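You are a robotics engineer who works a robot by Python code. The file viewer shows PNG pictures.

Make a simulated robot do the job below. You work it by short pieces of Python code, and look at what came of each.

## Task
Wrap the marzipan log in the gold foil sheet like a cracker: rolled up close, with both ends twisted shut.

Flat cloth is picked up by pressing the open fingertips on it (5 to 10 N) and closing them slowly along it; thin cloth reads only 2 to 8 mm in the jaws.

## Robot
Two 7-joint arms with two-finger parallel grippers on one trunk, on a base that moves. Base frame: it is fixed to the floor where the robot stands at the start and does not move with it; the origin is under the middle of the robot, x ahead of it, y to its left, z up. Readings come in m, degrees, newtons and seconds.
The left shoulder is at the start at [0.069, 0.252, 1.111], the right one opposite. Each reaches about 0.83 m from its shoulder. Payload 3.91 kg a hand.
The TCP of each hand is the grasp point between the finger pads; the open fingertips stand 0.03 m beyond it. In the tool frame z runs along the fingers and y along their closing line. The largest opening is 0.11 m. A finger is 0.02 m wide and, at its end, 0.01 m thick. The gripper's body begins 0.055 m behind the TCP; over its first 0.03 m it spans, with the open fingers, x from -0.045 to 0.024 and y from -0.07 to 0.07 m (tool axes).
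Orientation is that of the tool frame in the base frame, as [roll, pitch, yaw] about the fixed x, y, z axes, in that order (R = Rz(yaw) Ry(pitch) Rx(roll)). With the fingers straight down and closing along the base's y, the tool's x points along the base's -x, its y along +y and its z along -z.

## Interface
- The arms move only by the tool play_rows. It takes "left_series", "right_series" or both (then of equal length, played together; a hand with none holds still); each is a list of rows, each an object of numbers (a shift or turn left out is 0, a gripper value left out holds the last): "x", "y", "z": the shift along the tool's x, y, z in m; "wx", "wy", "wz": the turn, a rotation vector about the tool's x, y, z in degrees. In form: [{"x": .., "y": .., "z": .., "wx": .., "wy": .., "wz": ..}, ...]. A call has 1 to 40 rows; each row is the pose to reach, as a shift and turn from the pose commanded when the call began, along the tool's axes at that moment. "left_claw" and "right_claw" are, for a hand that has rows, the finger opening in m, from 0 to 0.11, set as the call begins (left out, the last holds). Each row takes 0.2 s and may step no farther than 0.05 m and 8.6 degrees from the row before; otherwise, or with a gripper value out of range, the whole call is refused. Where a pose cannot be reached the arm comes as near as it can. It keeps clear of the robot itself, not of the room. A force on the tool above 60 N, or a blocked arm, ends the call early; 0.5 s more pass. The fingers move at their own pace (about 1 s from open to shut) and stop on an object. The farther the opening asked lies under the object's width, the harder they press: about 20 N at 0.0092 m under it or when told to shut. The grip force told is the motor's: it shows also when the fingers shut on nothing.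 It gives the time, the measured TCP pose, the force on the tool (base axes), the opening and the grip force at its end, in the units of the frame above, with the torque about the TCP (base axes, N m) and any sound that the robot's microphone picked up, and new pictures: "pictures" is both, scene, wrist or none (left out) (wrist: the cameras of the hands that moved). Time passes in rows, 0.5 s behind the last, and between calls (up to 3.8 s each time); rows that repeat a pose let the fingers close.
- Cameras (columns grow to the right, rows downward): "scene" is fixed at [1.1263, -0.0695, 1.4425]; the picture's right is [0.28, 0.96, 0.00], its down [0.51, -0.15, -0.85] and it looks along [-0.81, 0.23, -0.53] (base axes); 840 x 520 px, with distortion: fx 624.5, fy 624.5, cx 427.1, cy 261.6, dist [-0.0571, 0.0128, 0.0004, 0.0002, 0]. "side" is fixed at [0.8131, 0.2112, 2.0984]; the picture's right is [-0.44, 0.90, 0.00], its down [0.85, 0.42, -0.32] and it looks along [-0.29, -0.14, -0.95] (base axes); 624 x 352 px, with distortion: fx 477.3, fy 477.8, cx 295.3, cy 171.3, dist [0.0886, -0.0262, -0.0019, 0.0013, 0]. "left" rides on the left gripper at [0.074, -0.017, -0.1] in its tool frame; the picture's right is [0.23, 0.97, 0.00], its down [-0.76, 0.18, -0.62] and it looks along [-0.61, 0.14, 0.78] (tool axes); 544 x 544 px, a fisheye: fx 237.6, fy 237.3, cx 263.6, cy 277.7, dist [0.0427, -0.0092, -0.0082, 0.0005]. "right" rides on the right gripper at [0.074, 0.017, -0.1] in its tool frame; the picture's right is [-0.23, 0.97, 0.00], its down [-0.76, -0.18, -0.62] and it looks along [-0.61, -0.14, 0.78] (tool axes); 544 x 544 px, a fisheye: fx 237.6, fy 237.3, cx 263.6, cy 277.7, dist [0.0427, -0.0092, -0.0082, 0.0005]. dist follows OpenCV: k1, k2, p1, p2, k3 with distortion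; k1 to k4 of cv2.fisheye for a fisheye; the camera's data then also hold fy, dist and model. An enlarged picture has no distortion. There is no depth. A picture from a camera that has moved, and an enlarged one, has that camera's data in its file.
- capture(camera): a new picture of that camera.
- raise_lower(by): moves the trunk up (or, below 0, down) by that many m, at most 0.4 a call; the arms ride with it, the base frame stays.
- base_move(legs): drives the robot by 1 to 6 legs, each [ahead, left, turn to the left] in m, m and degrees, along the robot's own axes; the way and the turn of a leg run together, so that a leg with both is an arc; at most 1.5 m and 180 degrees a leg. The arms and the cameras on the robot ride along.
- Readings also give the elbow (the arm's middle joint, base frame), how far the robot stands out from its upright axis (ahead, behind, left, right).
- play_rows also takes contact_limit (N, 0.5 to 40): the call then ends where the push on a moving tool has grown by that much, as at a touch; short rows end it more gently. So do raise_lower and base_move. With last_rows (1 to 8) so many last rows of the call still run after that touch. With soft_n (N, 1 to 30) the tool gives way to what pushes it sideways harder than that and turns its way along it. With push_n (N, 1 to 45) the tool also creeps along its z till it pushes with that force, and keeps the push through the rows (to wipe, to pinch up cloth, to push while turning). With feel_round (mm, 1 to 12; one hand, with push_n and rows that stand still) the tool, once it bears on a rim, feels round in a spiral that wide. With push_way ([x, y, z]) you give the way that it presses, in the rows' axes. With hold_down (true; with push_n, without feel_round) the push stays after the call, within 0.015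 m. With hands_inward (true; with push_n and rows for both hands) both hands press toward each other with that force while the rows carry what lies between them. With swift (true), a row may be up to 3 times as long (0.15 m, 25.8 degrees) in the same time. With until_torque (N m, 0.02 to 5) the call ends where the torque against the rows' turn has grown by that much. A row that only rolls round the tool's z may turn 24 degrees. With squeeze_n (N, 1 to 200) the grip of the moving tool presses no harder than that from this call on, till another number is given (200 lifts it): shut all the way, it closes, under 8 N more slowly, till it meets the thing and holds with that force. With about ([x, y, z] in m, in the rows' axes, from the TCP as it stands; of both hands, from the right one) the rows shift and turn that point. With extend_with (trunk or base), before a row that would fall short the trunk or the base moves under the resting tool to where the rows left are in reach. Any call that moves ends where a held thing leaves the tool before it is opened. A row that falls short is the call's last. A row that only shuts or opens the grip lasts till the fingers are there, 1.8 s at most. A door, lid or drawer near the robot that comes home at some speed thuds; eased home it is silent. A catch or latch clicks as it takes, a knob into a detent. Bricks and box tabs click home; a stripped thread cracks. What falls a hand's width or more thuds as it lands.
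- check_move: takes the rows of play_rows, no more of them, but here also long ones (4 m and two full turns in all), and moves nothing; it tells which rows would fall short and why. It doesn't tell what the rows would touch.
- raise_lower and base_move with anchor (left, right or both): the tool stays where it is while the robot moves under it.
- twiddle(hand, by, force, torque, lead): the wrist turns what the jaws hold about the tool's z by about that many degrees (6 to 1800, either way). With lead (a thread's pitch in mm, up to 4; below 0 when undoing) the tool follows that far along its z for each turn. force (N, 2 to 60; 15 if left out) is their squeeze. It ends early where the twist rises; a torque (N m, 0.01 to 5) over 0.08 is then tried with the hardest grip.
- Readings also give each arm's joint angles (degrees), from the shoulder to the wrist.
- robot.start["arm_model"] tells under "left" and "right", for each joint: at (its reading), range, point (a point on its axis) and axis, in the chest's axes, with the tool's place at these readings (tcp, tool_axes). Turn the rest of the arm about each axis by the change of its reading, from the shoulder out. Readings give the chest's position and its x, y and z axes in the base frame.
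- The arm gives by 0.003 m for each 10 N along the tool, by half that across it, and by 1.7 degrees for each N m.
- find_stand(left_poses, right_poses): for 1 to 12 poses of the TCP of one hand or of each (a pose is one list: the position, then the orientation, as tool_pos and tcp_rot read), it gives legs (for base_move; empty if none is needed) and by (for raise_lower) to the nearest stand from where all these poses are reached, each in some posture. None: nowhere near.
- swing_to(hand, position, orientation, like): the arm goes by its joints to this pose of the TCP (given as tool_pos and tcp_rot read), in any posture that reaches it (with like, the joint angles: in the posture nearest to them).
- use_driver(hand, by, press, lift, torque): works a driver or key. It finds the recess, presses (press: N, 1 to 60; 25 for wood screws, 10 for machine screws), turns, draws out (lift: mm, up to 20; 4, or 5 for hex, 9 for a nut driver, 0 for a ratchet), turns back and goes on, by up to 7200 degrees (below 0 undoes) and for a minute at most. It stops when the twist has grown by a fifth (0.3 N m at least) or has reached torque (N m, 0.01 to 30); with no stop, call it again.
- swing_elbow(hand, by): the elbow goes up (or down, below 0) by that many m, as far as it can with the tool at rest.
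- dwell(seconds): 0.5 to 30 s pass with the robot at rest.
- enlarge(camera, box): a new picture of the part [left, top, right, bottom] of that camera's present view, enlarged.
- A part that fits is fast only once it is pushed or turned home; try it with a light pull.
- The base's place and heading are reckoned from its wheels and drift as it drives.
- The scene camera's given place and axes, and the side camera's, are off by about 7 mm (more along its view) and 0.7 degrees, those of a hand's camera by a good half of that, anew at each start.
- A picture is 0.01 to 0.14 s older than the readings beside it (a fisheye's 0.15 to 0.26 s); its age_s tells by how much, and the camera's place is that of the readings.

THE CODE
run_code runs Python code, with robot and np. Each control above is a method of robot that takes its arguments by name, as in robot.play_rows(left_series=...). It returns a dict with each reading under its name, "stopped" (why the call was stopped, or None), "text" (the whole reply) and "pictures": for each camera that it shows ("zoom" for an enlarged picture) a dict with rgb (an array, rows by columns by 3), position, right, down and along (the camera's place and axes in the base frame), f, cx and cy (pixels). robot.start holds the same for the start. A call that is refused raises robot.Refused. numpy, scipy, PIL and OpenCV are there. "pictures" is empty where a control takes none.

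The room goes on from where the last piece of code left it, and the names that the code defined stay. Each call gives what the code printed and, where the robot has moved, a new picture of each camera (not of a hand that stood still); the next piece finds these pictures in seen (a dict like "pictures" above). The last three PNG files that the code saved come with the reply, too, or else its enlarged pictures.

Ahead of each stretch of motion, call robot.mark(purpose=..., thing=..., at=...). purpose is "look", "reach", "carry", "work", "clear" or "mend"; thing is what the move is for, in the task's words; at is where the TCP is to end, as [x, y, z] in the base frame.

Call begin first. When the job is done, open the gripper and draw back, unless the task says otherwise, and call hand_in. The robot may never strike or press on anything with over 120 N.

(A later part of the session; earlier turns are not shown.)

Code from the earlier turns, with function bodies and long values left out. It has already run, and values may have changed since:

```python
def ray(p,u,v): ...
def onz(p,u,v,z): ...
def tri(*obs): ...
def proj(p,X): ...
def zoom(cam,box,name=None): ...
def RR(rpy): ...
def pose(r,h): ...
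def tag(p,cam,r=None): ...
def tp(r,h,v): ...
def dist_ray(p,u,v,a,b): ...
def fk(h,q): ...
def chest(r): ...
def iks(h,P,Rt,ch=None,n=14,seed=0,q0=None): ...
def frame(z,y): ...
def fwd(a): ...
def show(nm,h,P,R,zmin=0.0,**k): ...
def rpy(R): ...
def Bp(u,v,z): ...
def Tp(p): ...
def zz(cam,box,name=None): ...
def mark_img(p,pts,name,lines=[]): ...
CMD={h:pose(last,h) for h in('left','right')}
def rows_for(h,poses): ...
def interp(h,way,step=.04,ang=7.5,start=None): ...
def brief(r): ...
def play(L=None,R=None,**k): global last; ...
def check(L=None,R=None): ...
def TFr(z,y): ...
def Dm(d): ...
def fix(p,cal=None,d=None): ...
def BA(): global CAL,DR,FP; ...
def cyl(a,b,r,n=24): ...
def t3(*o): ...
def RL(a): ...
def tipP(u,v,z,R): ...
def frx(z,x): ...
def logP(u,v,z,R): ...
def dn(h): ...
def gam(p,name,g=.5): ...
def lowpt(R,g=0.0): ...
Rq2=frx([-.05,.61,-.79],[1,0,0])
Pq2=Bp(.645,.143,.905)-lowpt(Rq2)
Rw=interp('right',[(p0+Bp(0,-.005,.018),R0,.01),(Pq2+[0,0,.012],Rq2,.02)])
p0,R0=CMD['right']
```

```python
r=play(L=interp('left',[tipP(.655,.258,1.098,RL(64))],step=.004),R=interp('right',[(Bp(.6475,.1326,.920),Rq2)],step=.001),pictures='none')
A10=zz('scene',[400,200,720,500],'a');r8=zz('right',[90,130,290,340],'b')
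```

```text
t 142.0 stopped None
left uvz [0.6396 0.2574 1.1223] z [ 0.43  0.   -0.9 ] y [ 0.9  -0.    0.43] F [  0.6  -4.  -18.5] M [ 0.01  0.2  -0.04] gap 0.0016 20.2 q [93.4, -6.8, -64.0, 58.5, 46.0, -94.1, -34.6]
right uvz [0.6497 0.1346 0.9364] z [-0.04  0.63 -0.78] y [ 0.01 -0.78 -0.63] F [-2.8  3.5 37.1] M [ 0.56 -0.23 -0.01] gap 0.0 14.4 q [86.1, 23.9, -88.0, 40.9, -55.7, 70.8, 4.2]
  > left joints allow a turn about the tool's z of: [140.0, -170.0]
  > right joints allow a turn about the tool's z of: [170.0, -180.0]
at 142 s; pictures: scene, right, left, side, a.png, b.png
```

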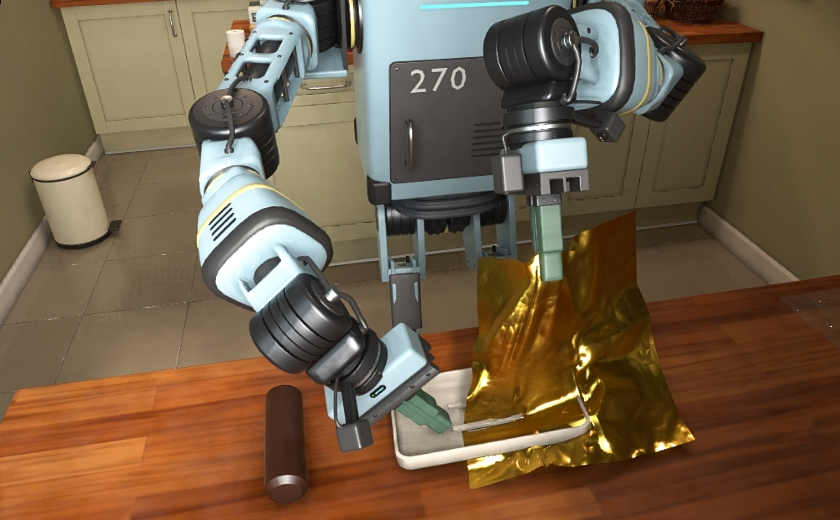

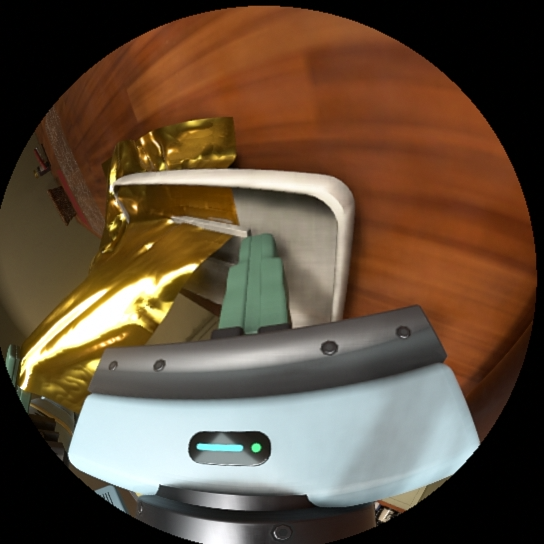

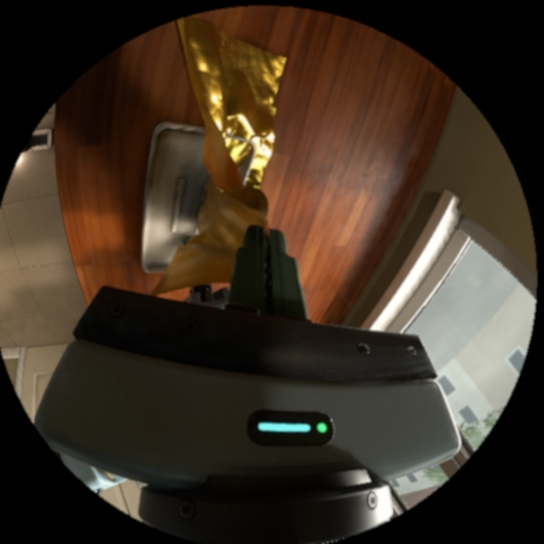

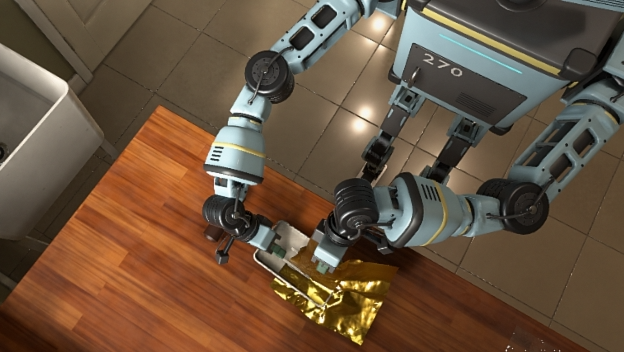

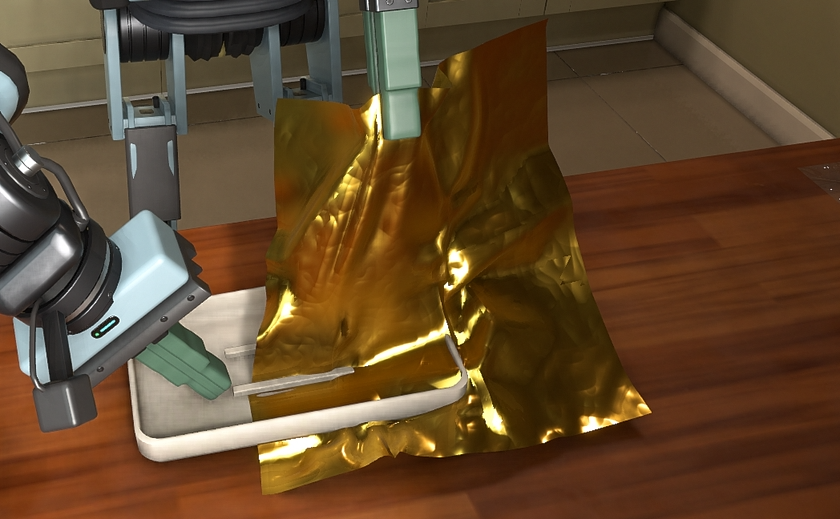

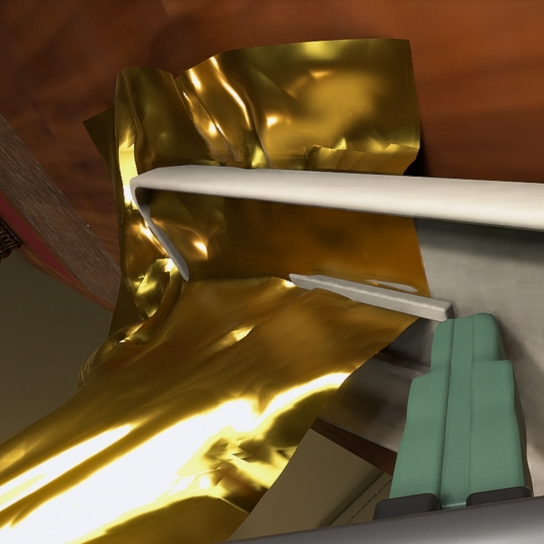

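```python
r=play(L=interp('left',[tipP(.69,.258,1.102,RL(64))],step=.005),pictures='none')
A10=zz('scene',[400,200,720,500],'a');r8=zz('right',[90,130,290,340],'b')
```

```text
t 144.2 stopped None
left uvz [0.6729 0.2572 1.1275] z [ 0.43 -0.   -0.9 ] y [ 0.9  -0.    0.43] F [ -2.6  -5.9 -20.5] M [-0.02  0.32 -0.13] gap 0.0016 20.4 q [97.0, -12.2, -62.8, 42.2, 46.5, -88.2, -42.4]
right uvz [0.6499 0.1361 0.9404] z [-0.03  0.63 -0.77] y [ 0.01 -0.77 -0.63] F [-1.5  3.4 38.9] M [ 0.58 -0.27 -0.13] gap 0.0 14.7 q [86.2, 24.0, -87.9, 41.2, -55.7, 70.4, 4.5]
  > left joints allow a turn about the tool's z of: [130.0, -190.0]
at 145 s; pictures: scene, left, side, a.png, b.png
```

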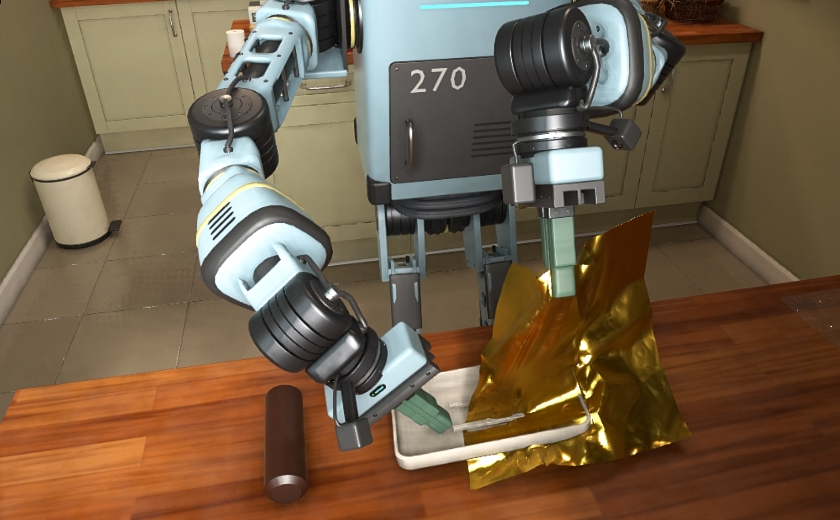

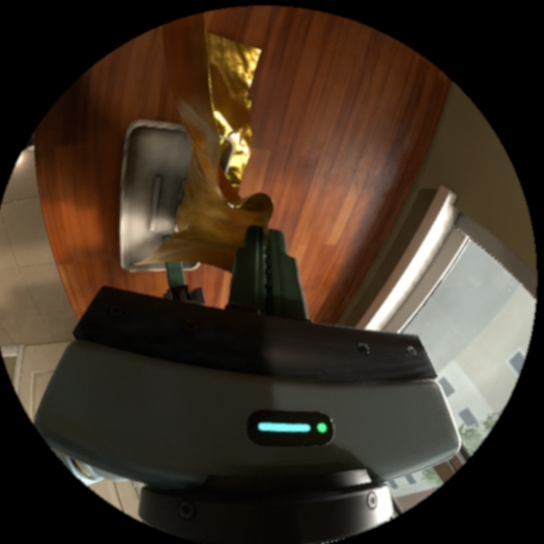

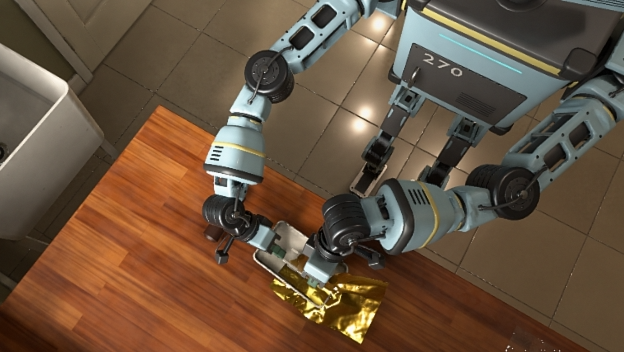

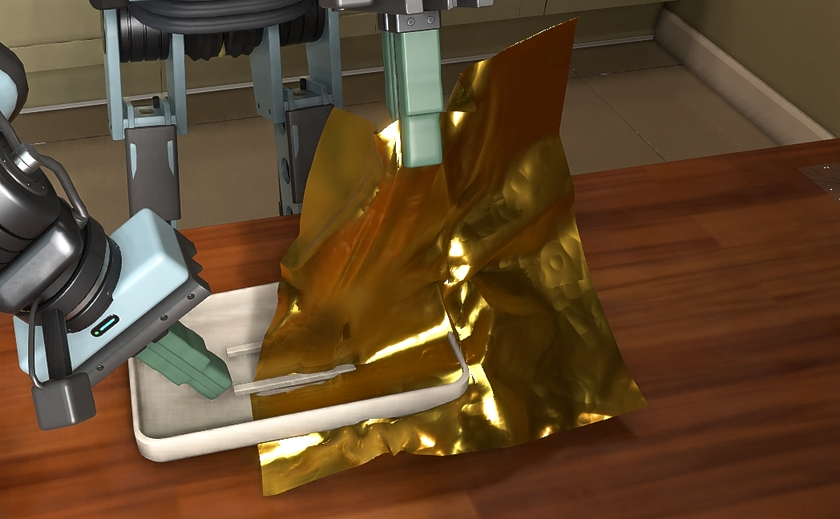

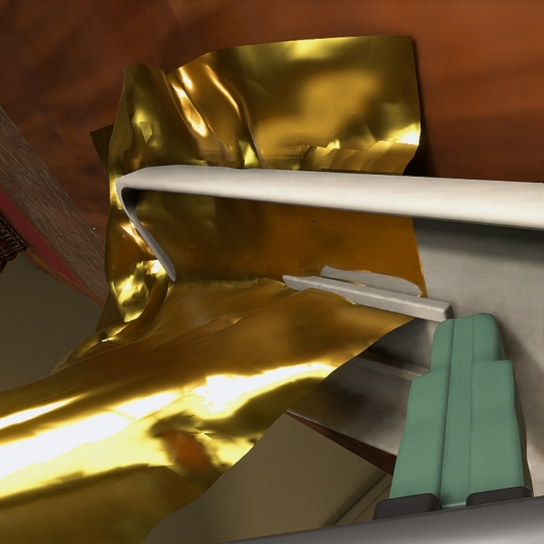

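```python
Lw=interp('left',[tipP(.715,.262,1.098,RL(57)),tipP(.742,.268,1.088,RL(50))],step=.005)
check(L=Lw)
r=play(L=Lw,pictures='none')
A10=zz('scene',[400,200,720,500],'a');r8=zz('right',[90,110,290,320],'b')
```

```text
every row is in reach
t 147.2 stopped None
left uvz [0.7154 0.2652 1.1099] z [ 0.63 -0.01 -0.78] y [ 0.78 -0.    0.63] F [ -8.5  -6.7 -17.7] M [-0.03  0.57 -0.11] gap 0.0016 20.2 q [94.0, -10.1, -66.9, 43.6, 37.5, -75.5, -39.3]
right uvz [0.6529 0.1368 0.9394] z [-0.02  0.63 -0.77] y [ 0.01 -0.77 -0.63] F [ 8.5  7.5 35.5] M [ 0.64 -0.53 -0.15] gap 0.0 15.3 q [86.1, 23.8, -87.8, 41.0, -55.7, 69.8, 4.2]
  > left joints allow a turn about the tool's z of: [140.0, -190.0]
at 147 s; pictures: scene, left, side, a.png, b.png
```

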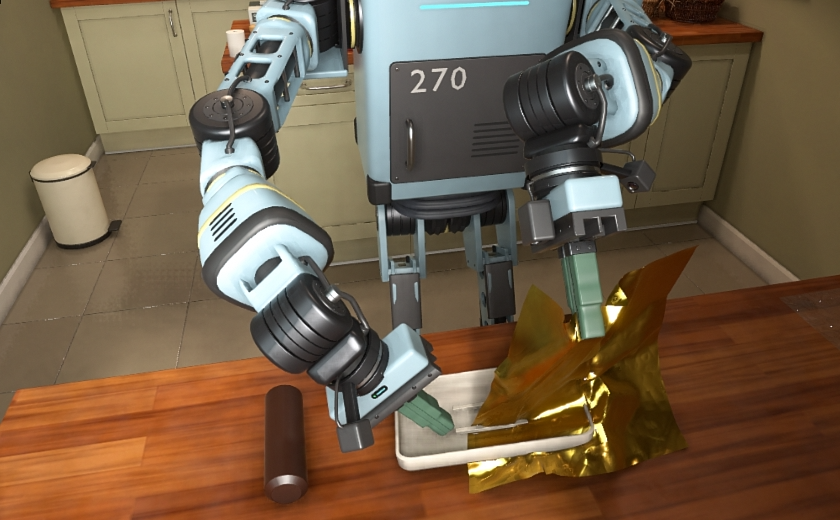

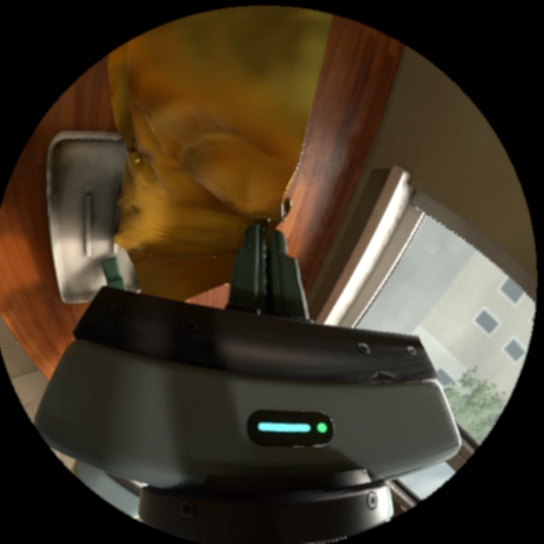

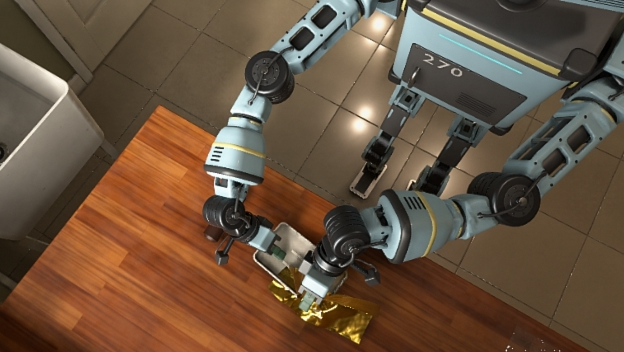

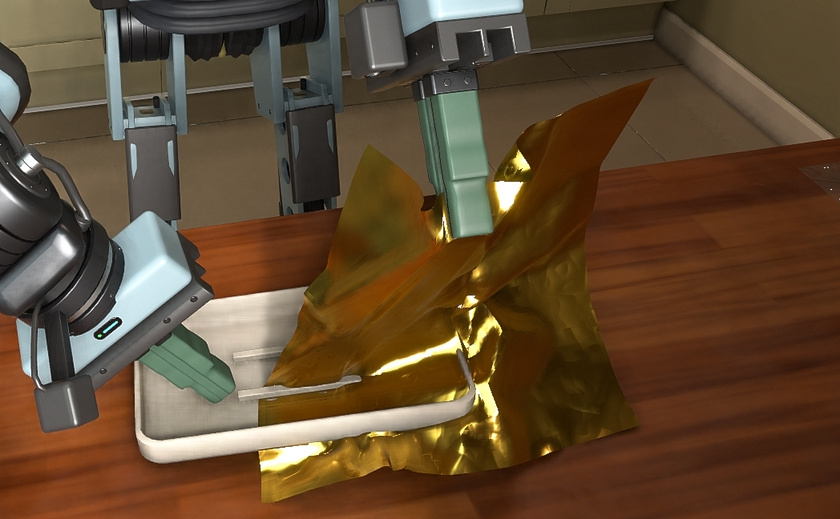

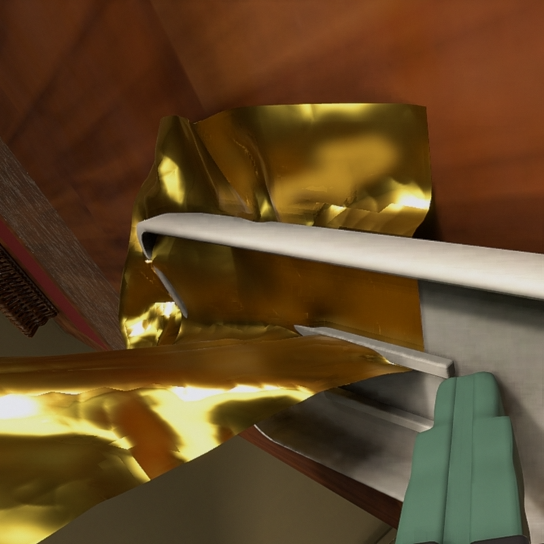

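```python
l8=zz('left',[80,130,200,290]);gam(l8,'a',.6);r8=zz('right',[150,180,260,280]);gam(r8,'b',.7);B3=zz('scene',[450,385,610,490]);gam(B3,'c',.7)
```

```text
at 147 s; pictures: a.png, b.png, c.png
```

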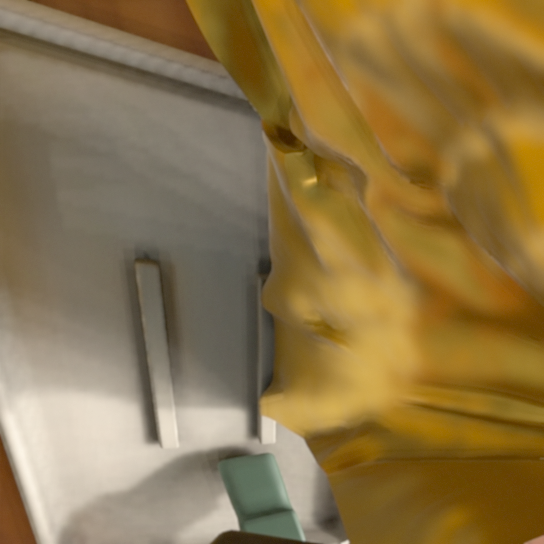

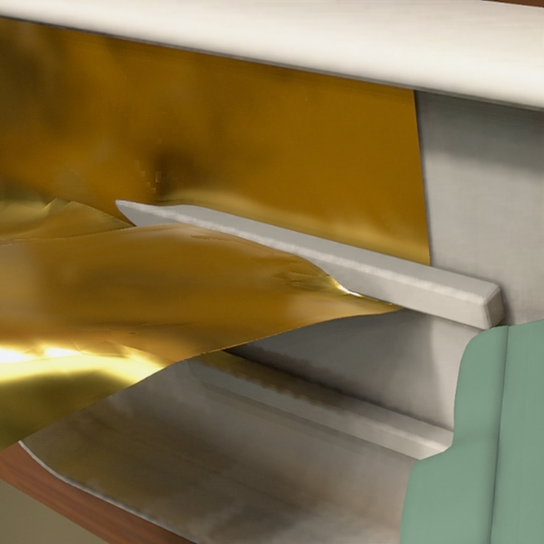

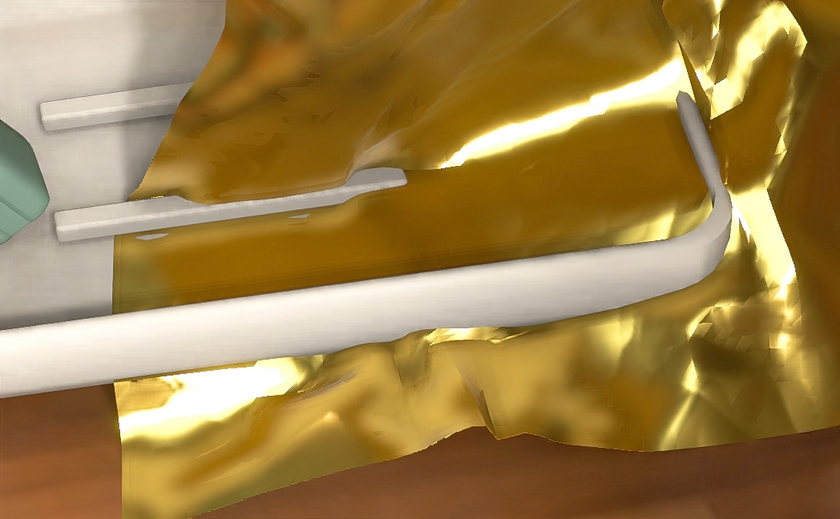

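```python
Lw=interp('left',[tipP(.70,.26,1.094,RL(57)),tipP(.655,.256,1.096,RL(61)),tipP(.615,.254,1.09,RL(59)),tipP(.578,.252,1.076,RL(55))],step=.008)
r=play(L=Lw,pictures='none')
l8=zz('left',[130,100,300,310]);gam(l8,'a',.6);r8=zz('right',[90,110,290,320],'b');B3=zz('scene',[400,230,720,500],'c')
```

```text
t 152.4 stopped None
left uvz [0.5673 0.2561 1.0982] z [ 0.59  0.01 -0.81] y [0.81 0.01 0.59] F [  5.6  -1.3 -13.1] M [0.09 0.07 0.05] gap 0.0015 20.0 q [86.0, 0.5, -69.9, 87.3, 36.0, -100.2, -17.5]
right uvz [0.6483 0.1331 0.9358] z [-0.05  0.62 -0.78] y [ 0.01 -0.78 -0.62] F [-7.   1.3 33. ] M [ 0.39 -0.03  0.24] gap 0.0 14.7 q [86.0, 23.8, -88.2, 40.6, -55.9, 71.3, 4.0]
  > left joints allow a turn about the tool's z of: [170.0, -140.0]
at 153 s; pictures: scene, right, left, side, a.png, b.png, c.png
```

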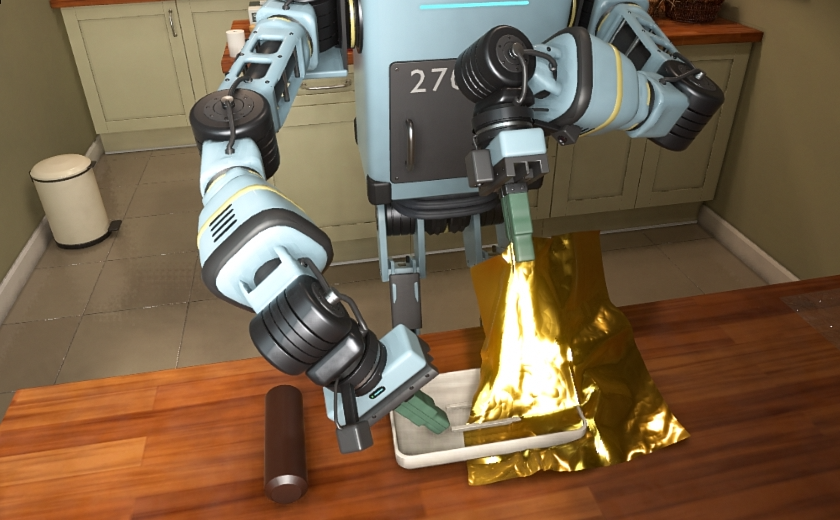

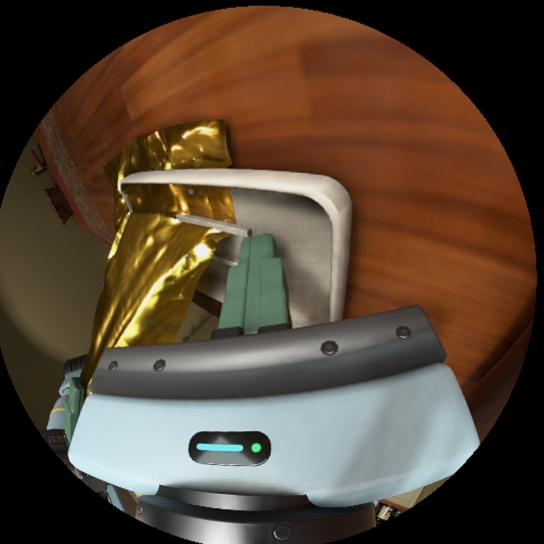

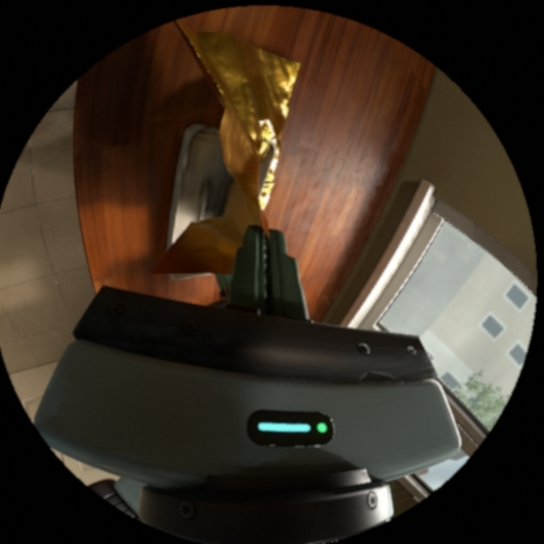

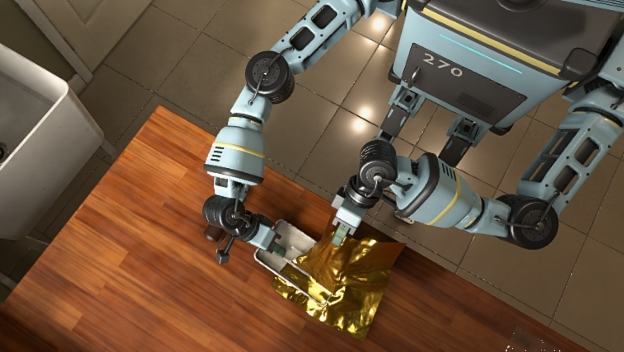

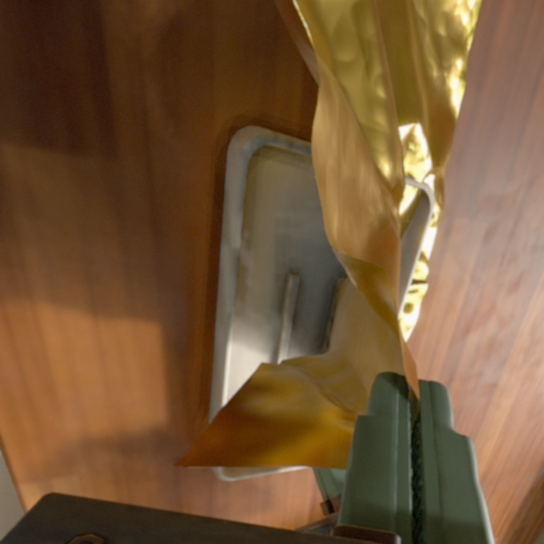

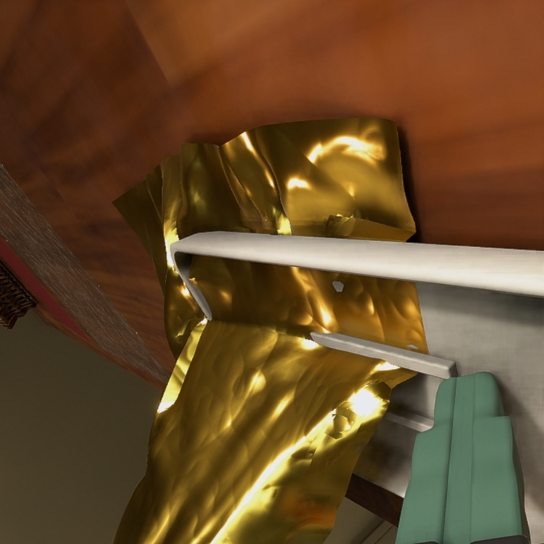

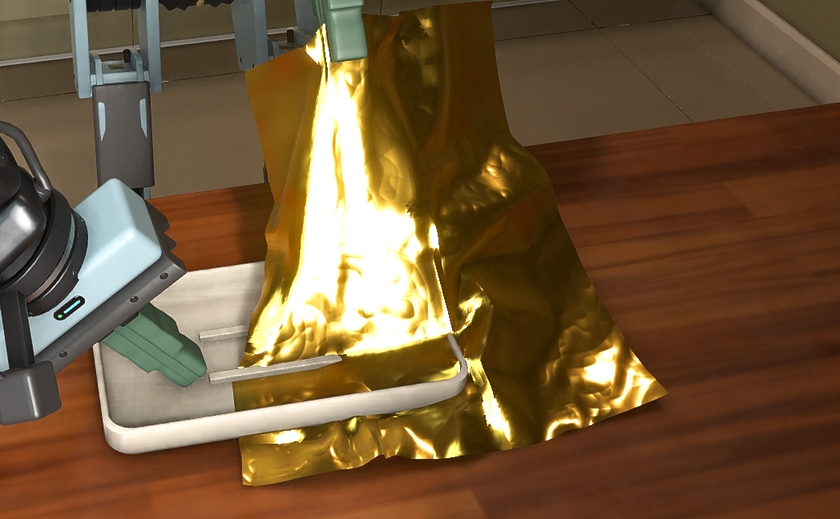

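```python
Lw=interp('left',[tipP(.61,.245,1.096,RL(58)),tipP(.64,.24,1.108,RL(60))],step=.005)
r=play(L=Lw,pictures='none')
r8=zz('right',[90,110,290,320],'b');B3=zz('scene',[400,200,720,500],'c')
```

```text
t 156.1 stopped None
left uvz [0.624  0.2394 1.1323] z [ 0.5  -0.   -0.87] y [ 0.87 -0.01  0.5 ] F [  1.9  -1.  -18.7] M [ 0.12  0.2  -0.02] gap 0.0015 19.8 q [92.9, -7.5, -64.9, 63.5, 42.6, -94.9, -30.6]
right uvz [0.6484 0.1336 0.9404] z [-0.04  0.63 -0.78] y [ 0.01 -0.78 -0.63] F [-8.6 -1.3 42.7] M [ 0.46 -0.06  0.05] gap 0.0 14.3 q [86.3, 24.4, -88.1, 41.6, -55.9, 70.8, 4.5]
  > left joints allow a turn about the tool's z of: [150.0, -150.0]
at 158 s; pictures: scene, right, left, side, b.png, c.png
```

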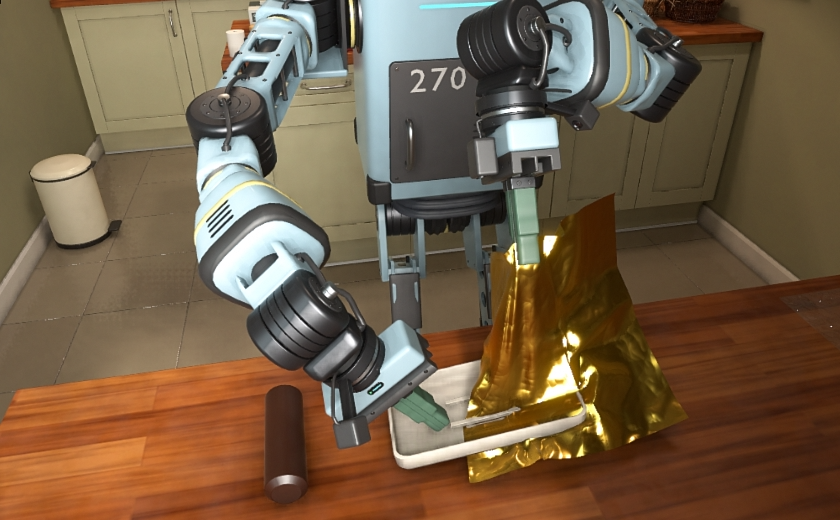

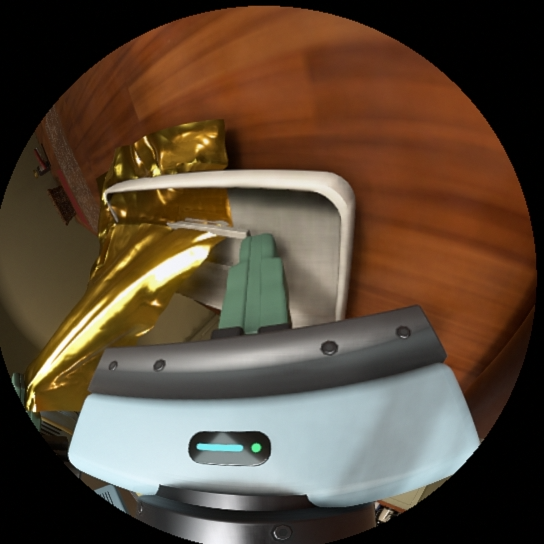

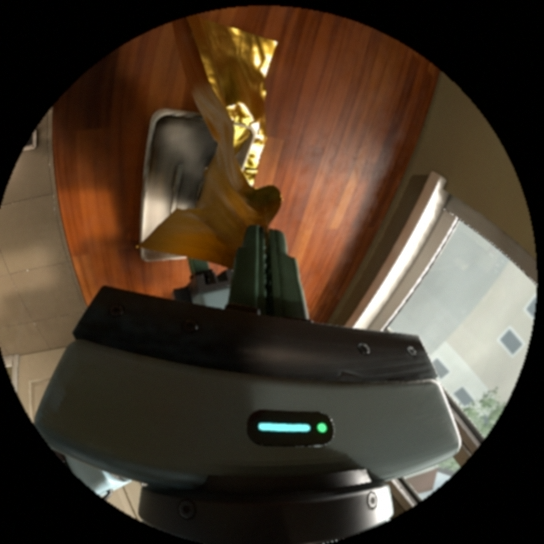

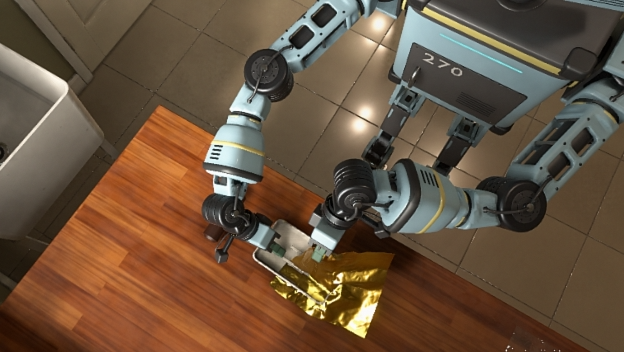

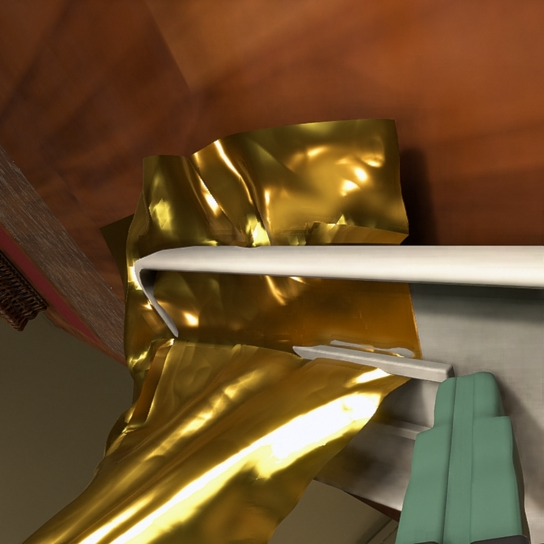

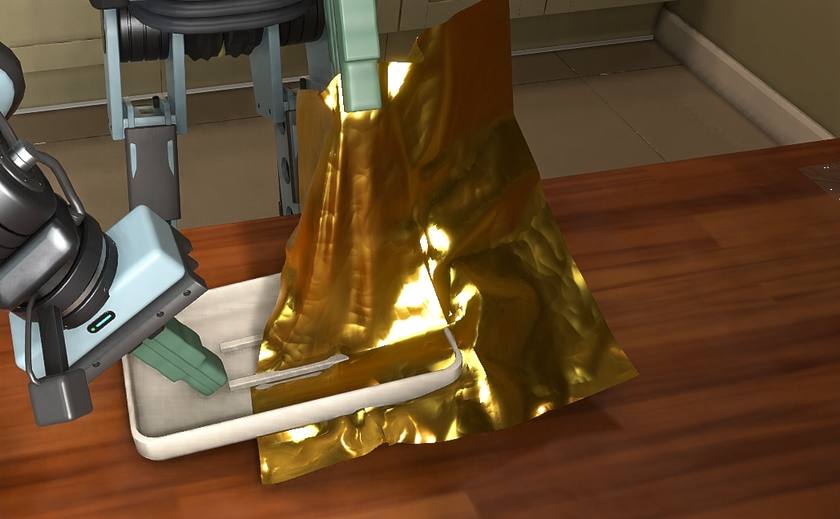

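```python
Lw=interp('left',[tipP(.625,.27,1.092,RL(57)),tipP(.60,.305,1.065,RL(51)),tipP(.578,.335,1.028,RL(45))],step=.008)
r=play(L=Lw,pictures='none')
r8=zz('right',[90,110,290,320],'b');B3=zz('scene',[400,230,740,510],'c');l8=zz('left',[130,100,330,320]);gam(l8,'a',.6)
```

```text
t 166.4 stopped None
left uvz [0.5565 0.3296 1.0531] z [ 0.71 -0.03 -0.7 ] y [ 0.7  -0.01  0.71] F [ 4.4 -9.  -8.2] M [-0.23  0.08 -0.22] gap 0.0015 20.0 q [78.7, 16.1, -74.5, 105.8, 25.8, -94.3, -14.1]
right uvz [0.6476 0.1378 0.9317] z [-0.04  0.63 -0.78] y [ 0.01 -0.78 -0.63] F [-4.5  7.5 28.4] M [ 0.54 -0.07  0.15] gap 0.0 14.5 q [85.7, 23.6, -88.1, 40.8, -55.8, 70.7, 3.9]
  > left joints allow a turn about the tool's z of: [210.0, -170.0]
at 167 s; pictures: scene, right, left, side, b.png, c.png, a.png
```

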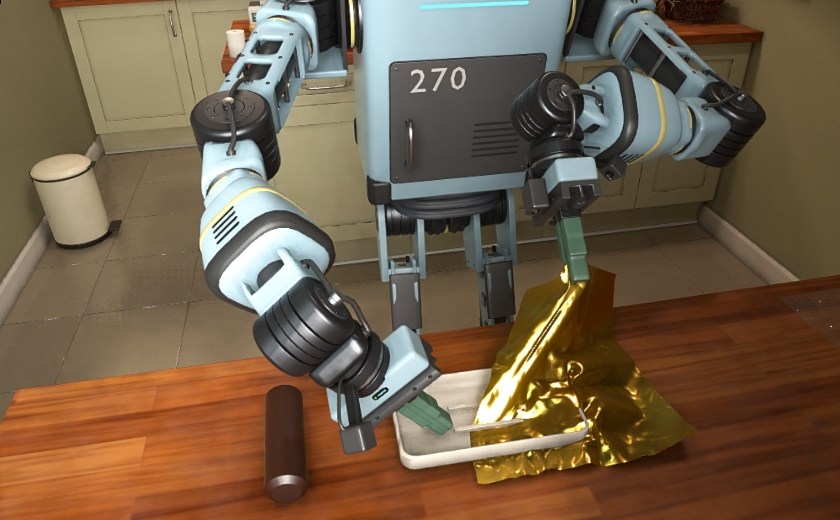

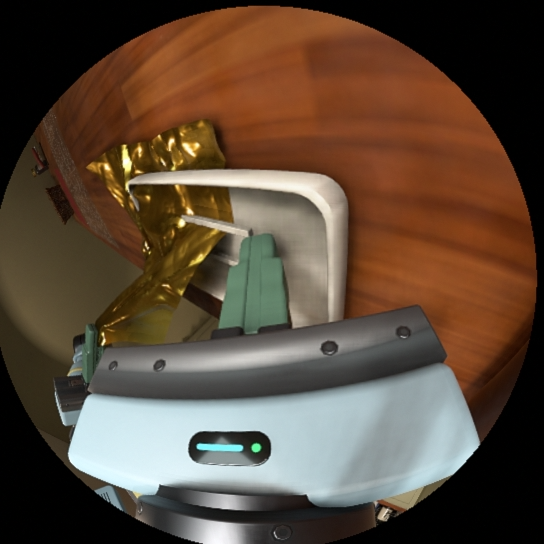

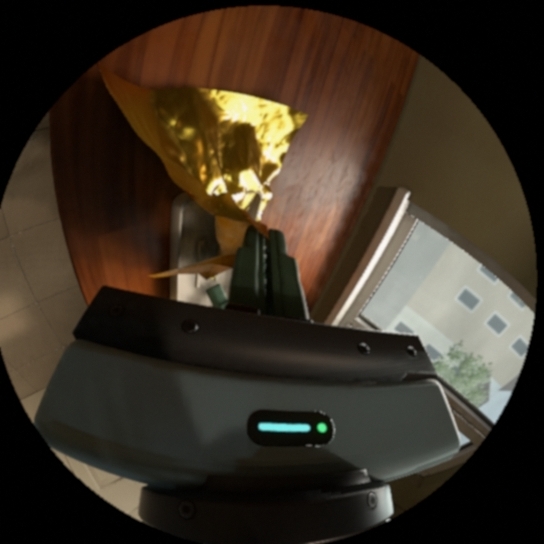

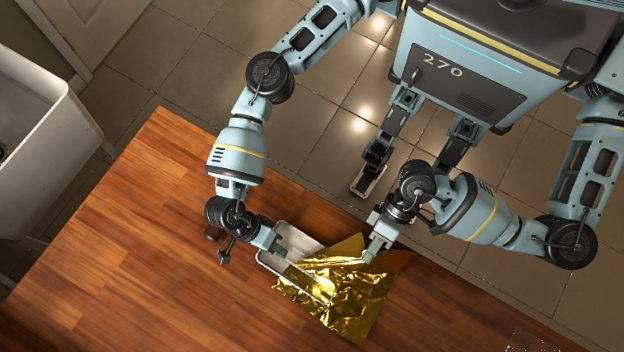

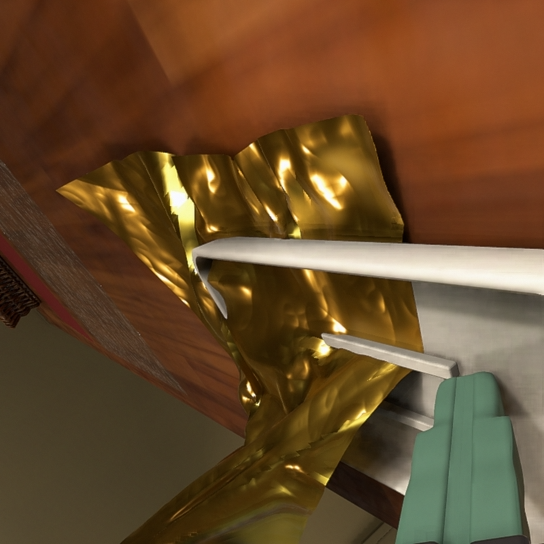

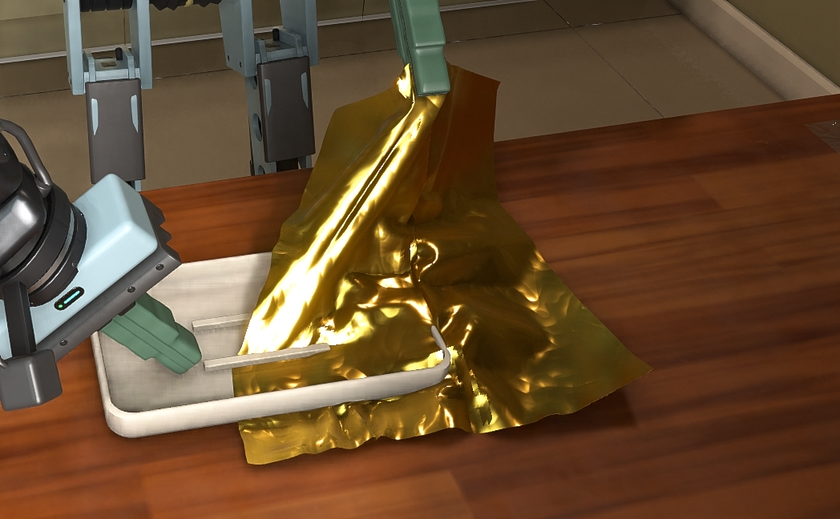

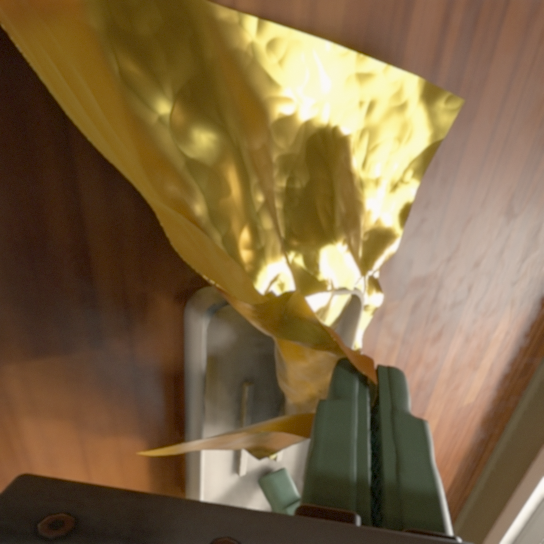

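```python
Lw=interp('left',[tipP(.60,.30,1.045,RL(50)),tipP(.65,.262,1.072,RL(60))],step=.012)
r=play(L=Lw,R=interp('right',[(Bp(.6475,.1326,.931),Rq2)],step=.002),pictures='none')
last=robot.base_move(legs=[[0.10,0,0]],anchor='both');brief(last);print(last['robot x, y, heading'],last['stands out'],last['chest position'])
for h in('left','right'): CMD[h]=pose(last,h)
B3=zz('scene',[380,230,740,510],'c')
```

```text
t 169.8 stopped None
left uvz [0.6374 0.2682 1.0923] z [ 0.5   0.02 -0.87] y [0.87 0.01 0.5 ] F [-0.2 -0.3  0.1] M [ 0.01 -0.01  0.03] gap 0.0015 20.4 q [89.2, -3.9, -66.8, 64.9, 40.9, -92.0, -30.5]
right uvz [0.6476 0.1374 0.9317] z [-0.04  0.62 -0.78] y [ 0.01 -0.78 -0.62] F [ 0.9 10.4 34.7] M [ 0.69 -0.27  0.13] gap 0.0 14.3 q [85.7, 23.3, -88.2, 39.9, -55.9, 71.0, 4.0]
  > left joints allow a turn about the tool's z of: [150.0, -170.0]
  > right joints allow a turn about the tool's z of: [170.0, -180.0]
t 172.6 stopped None
left uvz [0.6354 0.2687 1.0911] z [ 0.5   0.02 -0.87] y [0.87 0.01 0.5 ] F [-0.1 -0.6 -0.8] M [ 0.01 -0.03  0.  ] gap 0.0015 20.8 q [84.6, 1.6, -68.4, 91.2, 41.3, -105.5, -16.0]
right uvz [0.6476 0.1366 0.9332] z [-0.03  0.62 -0.79] y [ 0.01 -0.79 -0.62] F [ 5.8  9.2 33.7] M [ 0.61 -0.37 -0.06] gap 0.0 14.4 q [84.7, 43.6, -91.9, 80.9, -63.0, 56.3, 21.8]
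[0.1658, 0.3012, -4.9] [0.613, 0.28, 0.319, 0.527] [0.1638, 0.3041, 1.247]
at 173 s; pictures: scene, left, side, c.png
```

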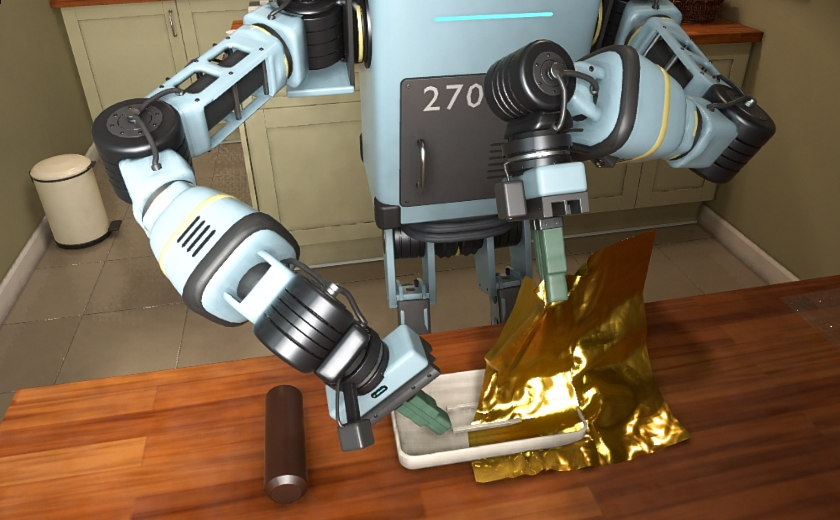

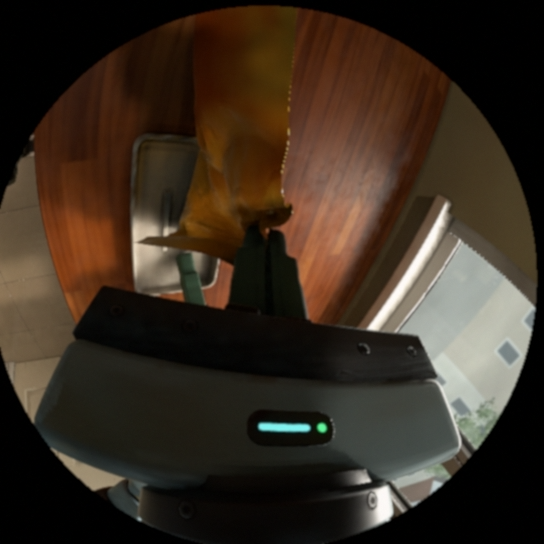

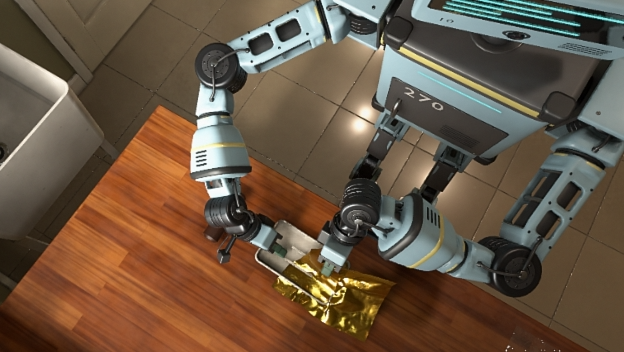

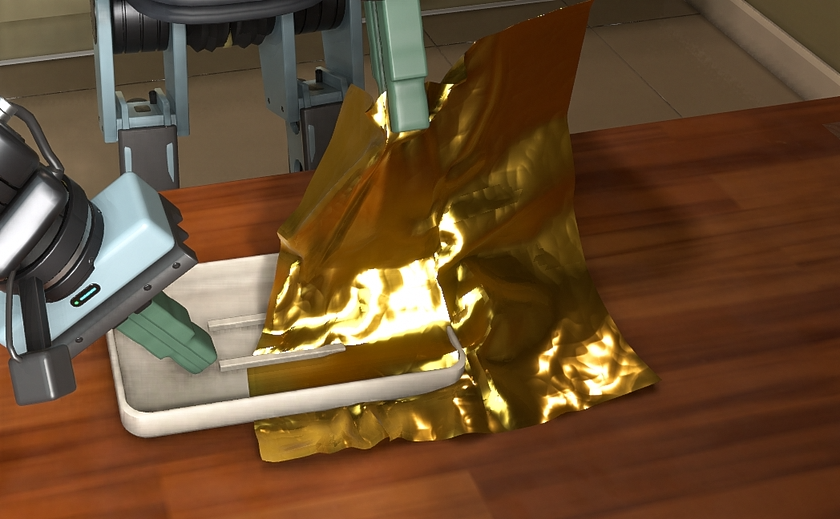

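```python
def arc(th,Lr,v=.268): return (.665+Lr*np.sin(np.radians(th)),v,.905+Lr*np.cos(np.radians(th)))
Lw=interp('left',[tipP(*arc(15,.173),RL(64)),tipP(*arc(35,.173),RL(65)),tipP(*arc(54,.172),RL(63))],step=.012)
L2=interp('left',[tipP(*arc(54,.215),RL(61))],step=.003,start=Lw[-1])
check(L=Lw+L2)
r=play(L=Lw,pictures='none')
r=play(L=L2,contact_limit=18,pictures='none')
r8=zz('right',[90,110,290,320],'b');B3=zz('scene',[400,260,800,520],'c');l8=zz('left',[40,100,300,320]);gam(l8,'a',.6)
```

```text
left hand would fall short: row 26, 27, 28, 29, 30, 31 (row 26: the arm would meet the robot's body; short by 0.006 m and 0.0 degrees; the last pose is in reach with the trunk moved by -0.05 m; with extend_with the robot looks for a place from which the rows are in reach)
t 177.2 stopped None
left uvz [0.7901 0.2692 1.0334] z [ 0.45  0.   -0.89] y [0.89 0.   0.45] F [-1.1  0.  -0.1] M [-0.01 -0.   -0.02] gap 0.0015 20.2 q [89.1, -12.0, -66.2, 38.2, 42.1, -77.3, -42.7]
right uvz [0.6511 0.1361 0.9336] z [-0.03  0.62 -0.78] y [ 0.01 -0.78 -0.62] F [0.7 0.1 3.2] M [ 0.05 -0.07 -0.01] gap 0.0 15.4 q [84.7, 43.7, -91.6, 81.1, -63.2, 56.3, 21.9]
  > left joints allow a turn about the tool's z of: [130.0, -200.0]
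t 180.0 stopped None
left uvz [0.8123 0.2676 1.0506] z [ 0.47 -0.   -0.88] y [ 0.88 -0.    0.47] F [-1.9 -1.  -1.1] M [-0.03  0.04 -0.02] gap 0.0015 20.4 q [94.1, -19.1, -64.2, 20.6, 43.4, -70.8, -50.3]
right uvz [0.6515 0.1361 0.9336] z [-0.03  0.62 -0.78] y [ 0.01 -0.78 -0.62] F [1.4 0.2 4.6] M [ 0.07 -0.1   0.02] gap 0.0 13.9 q [84.7, 43.7, -91.6, 81.1, -63.2, 56.2, 21.9]
  > left hand out of reach, approached as far as the arm can: row 11 (row 11: the arm would meet the robot's body; short by 0.005 m and 0.0 degrees)
  > left joints allow a turn about the tool's z of: [120.0, 0.0]
at 180 s; pictures: scene, left, side, b.png, c.png, a.png
```

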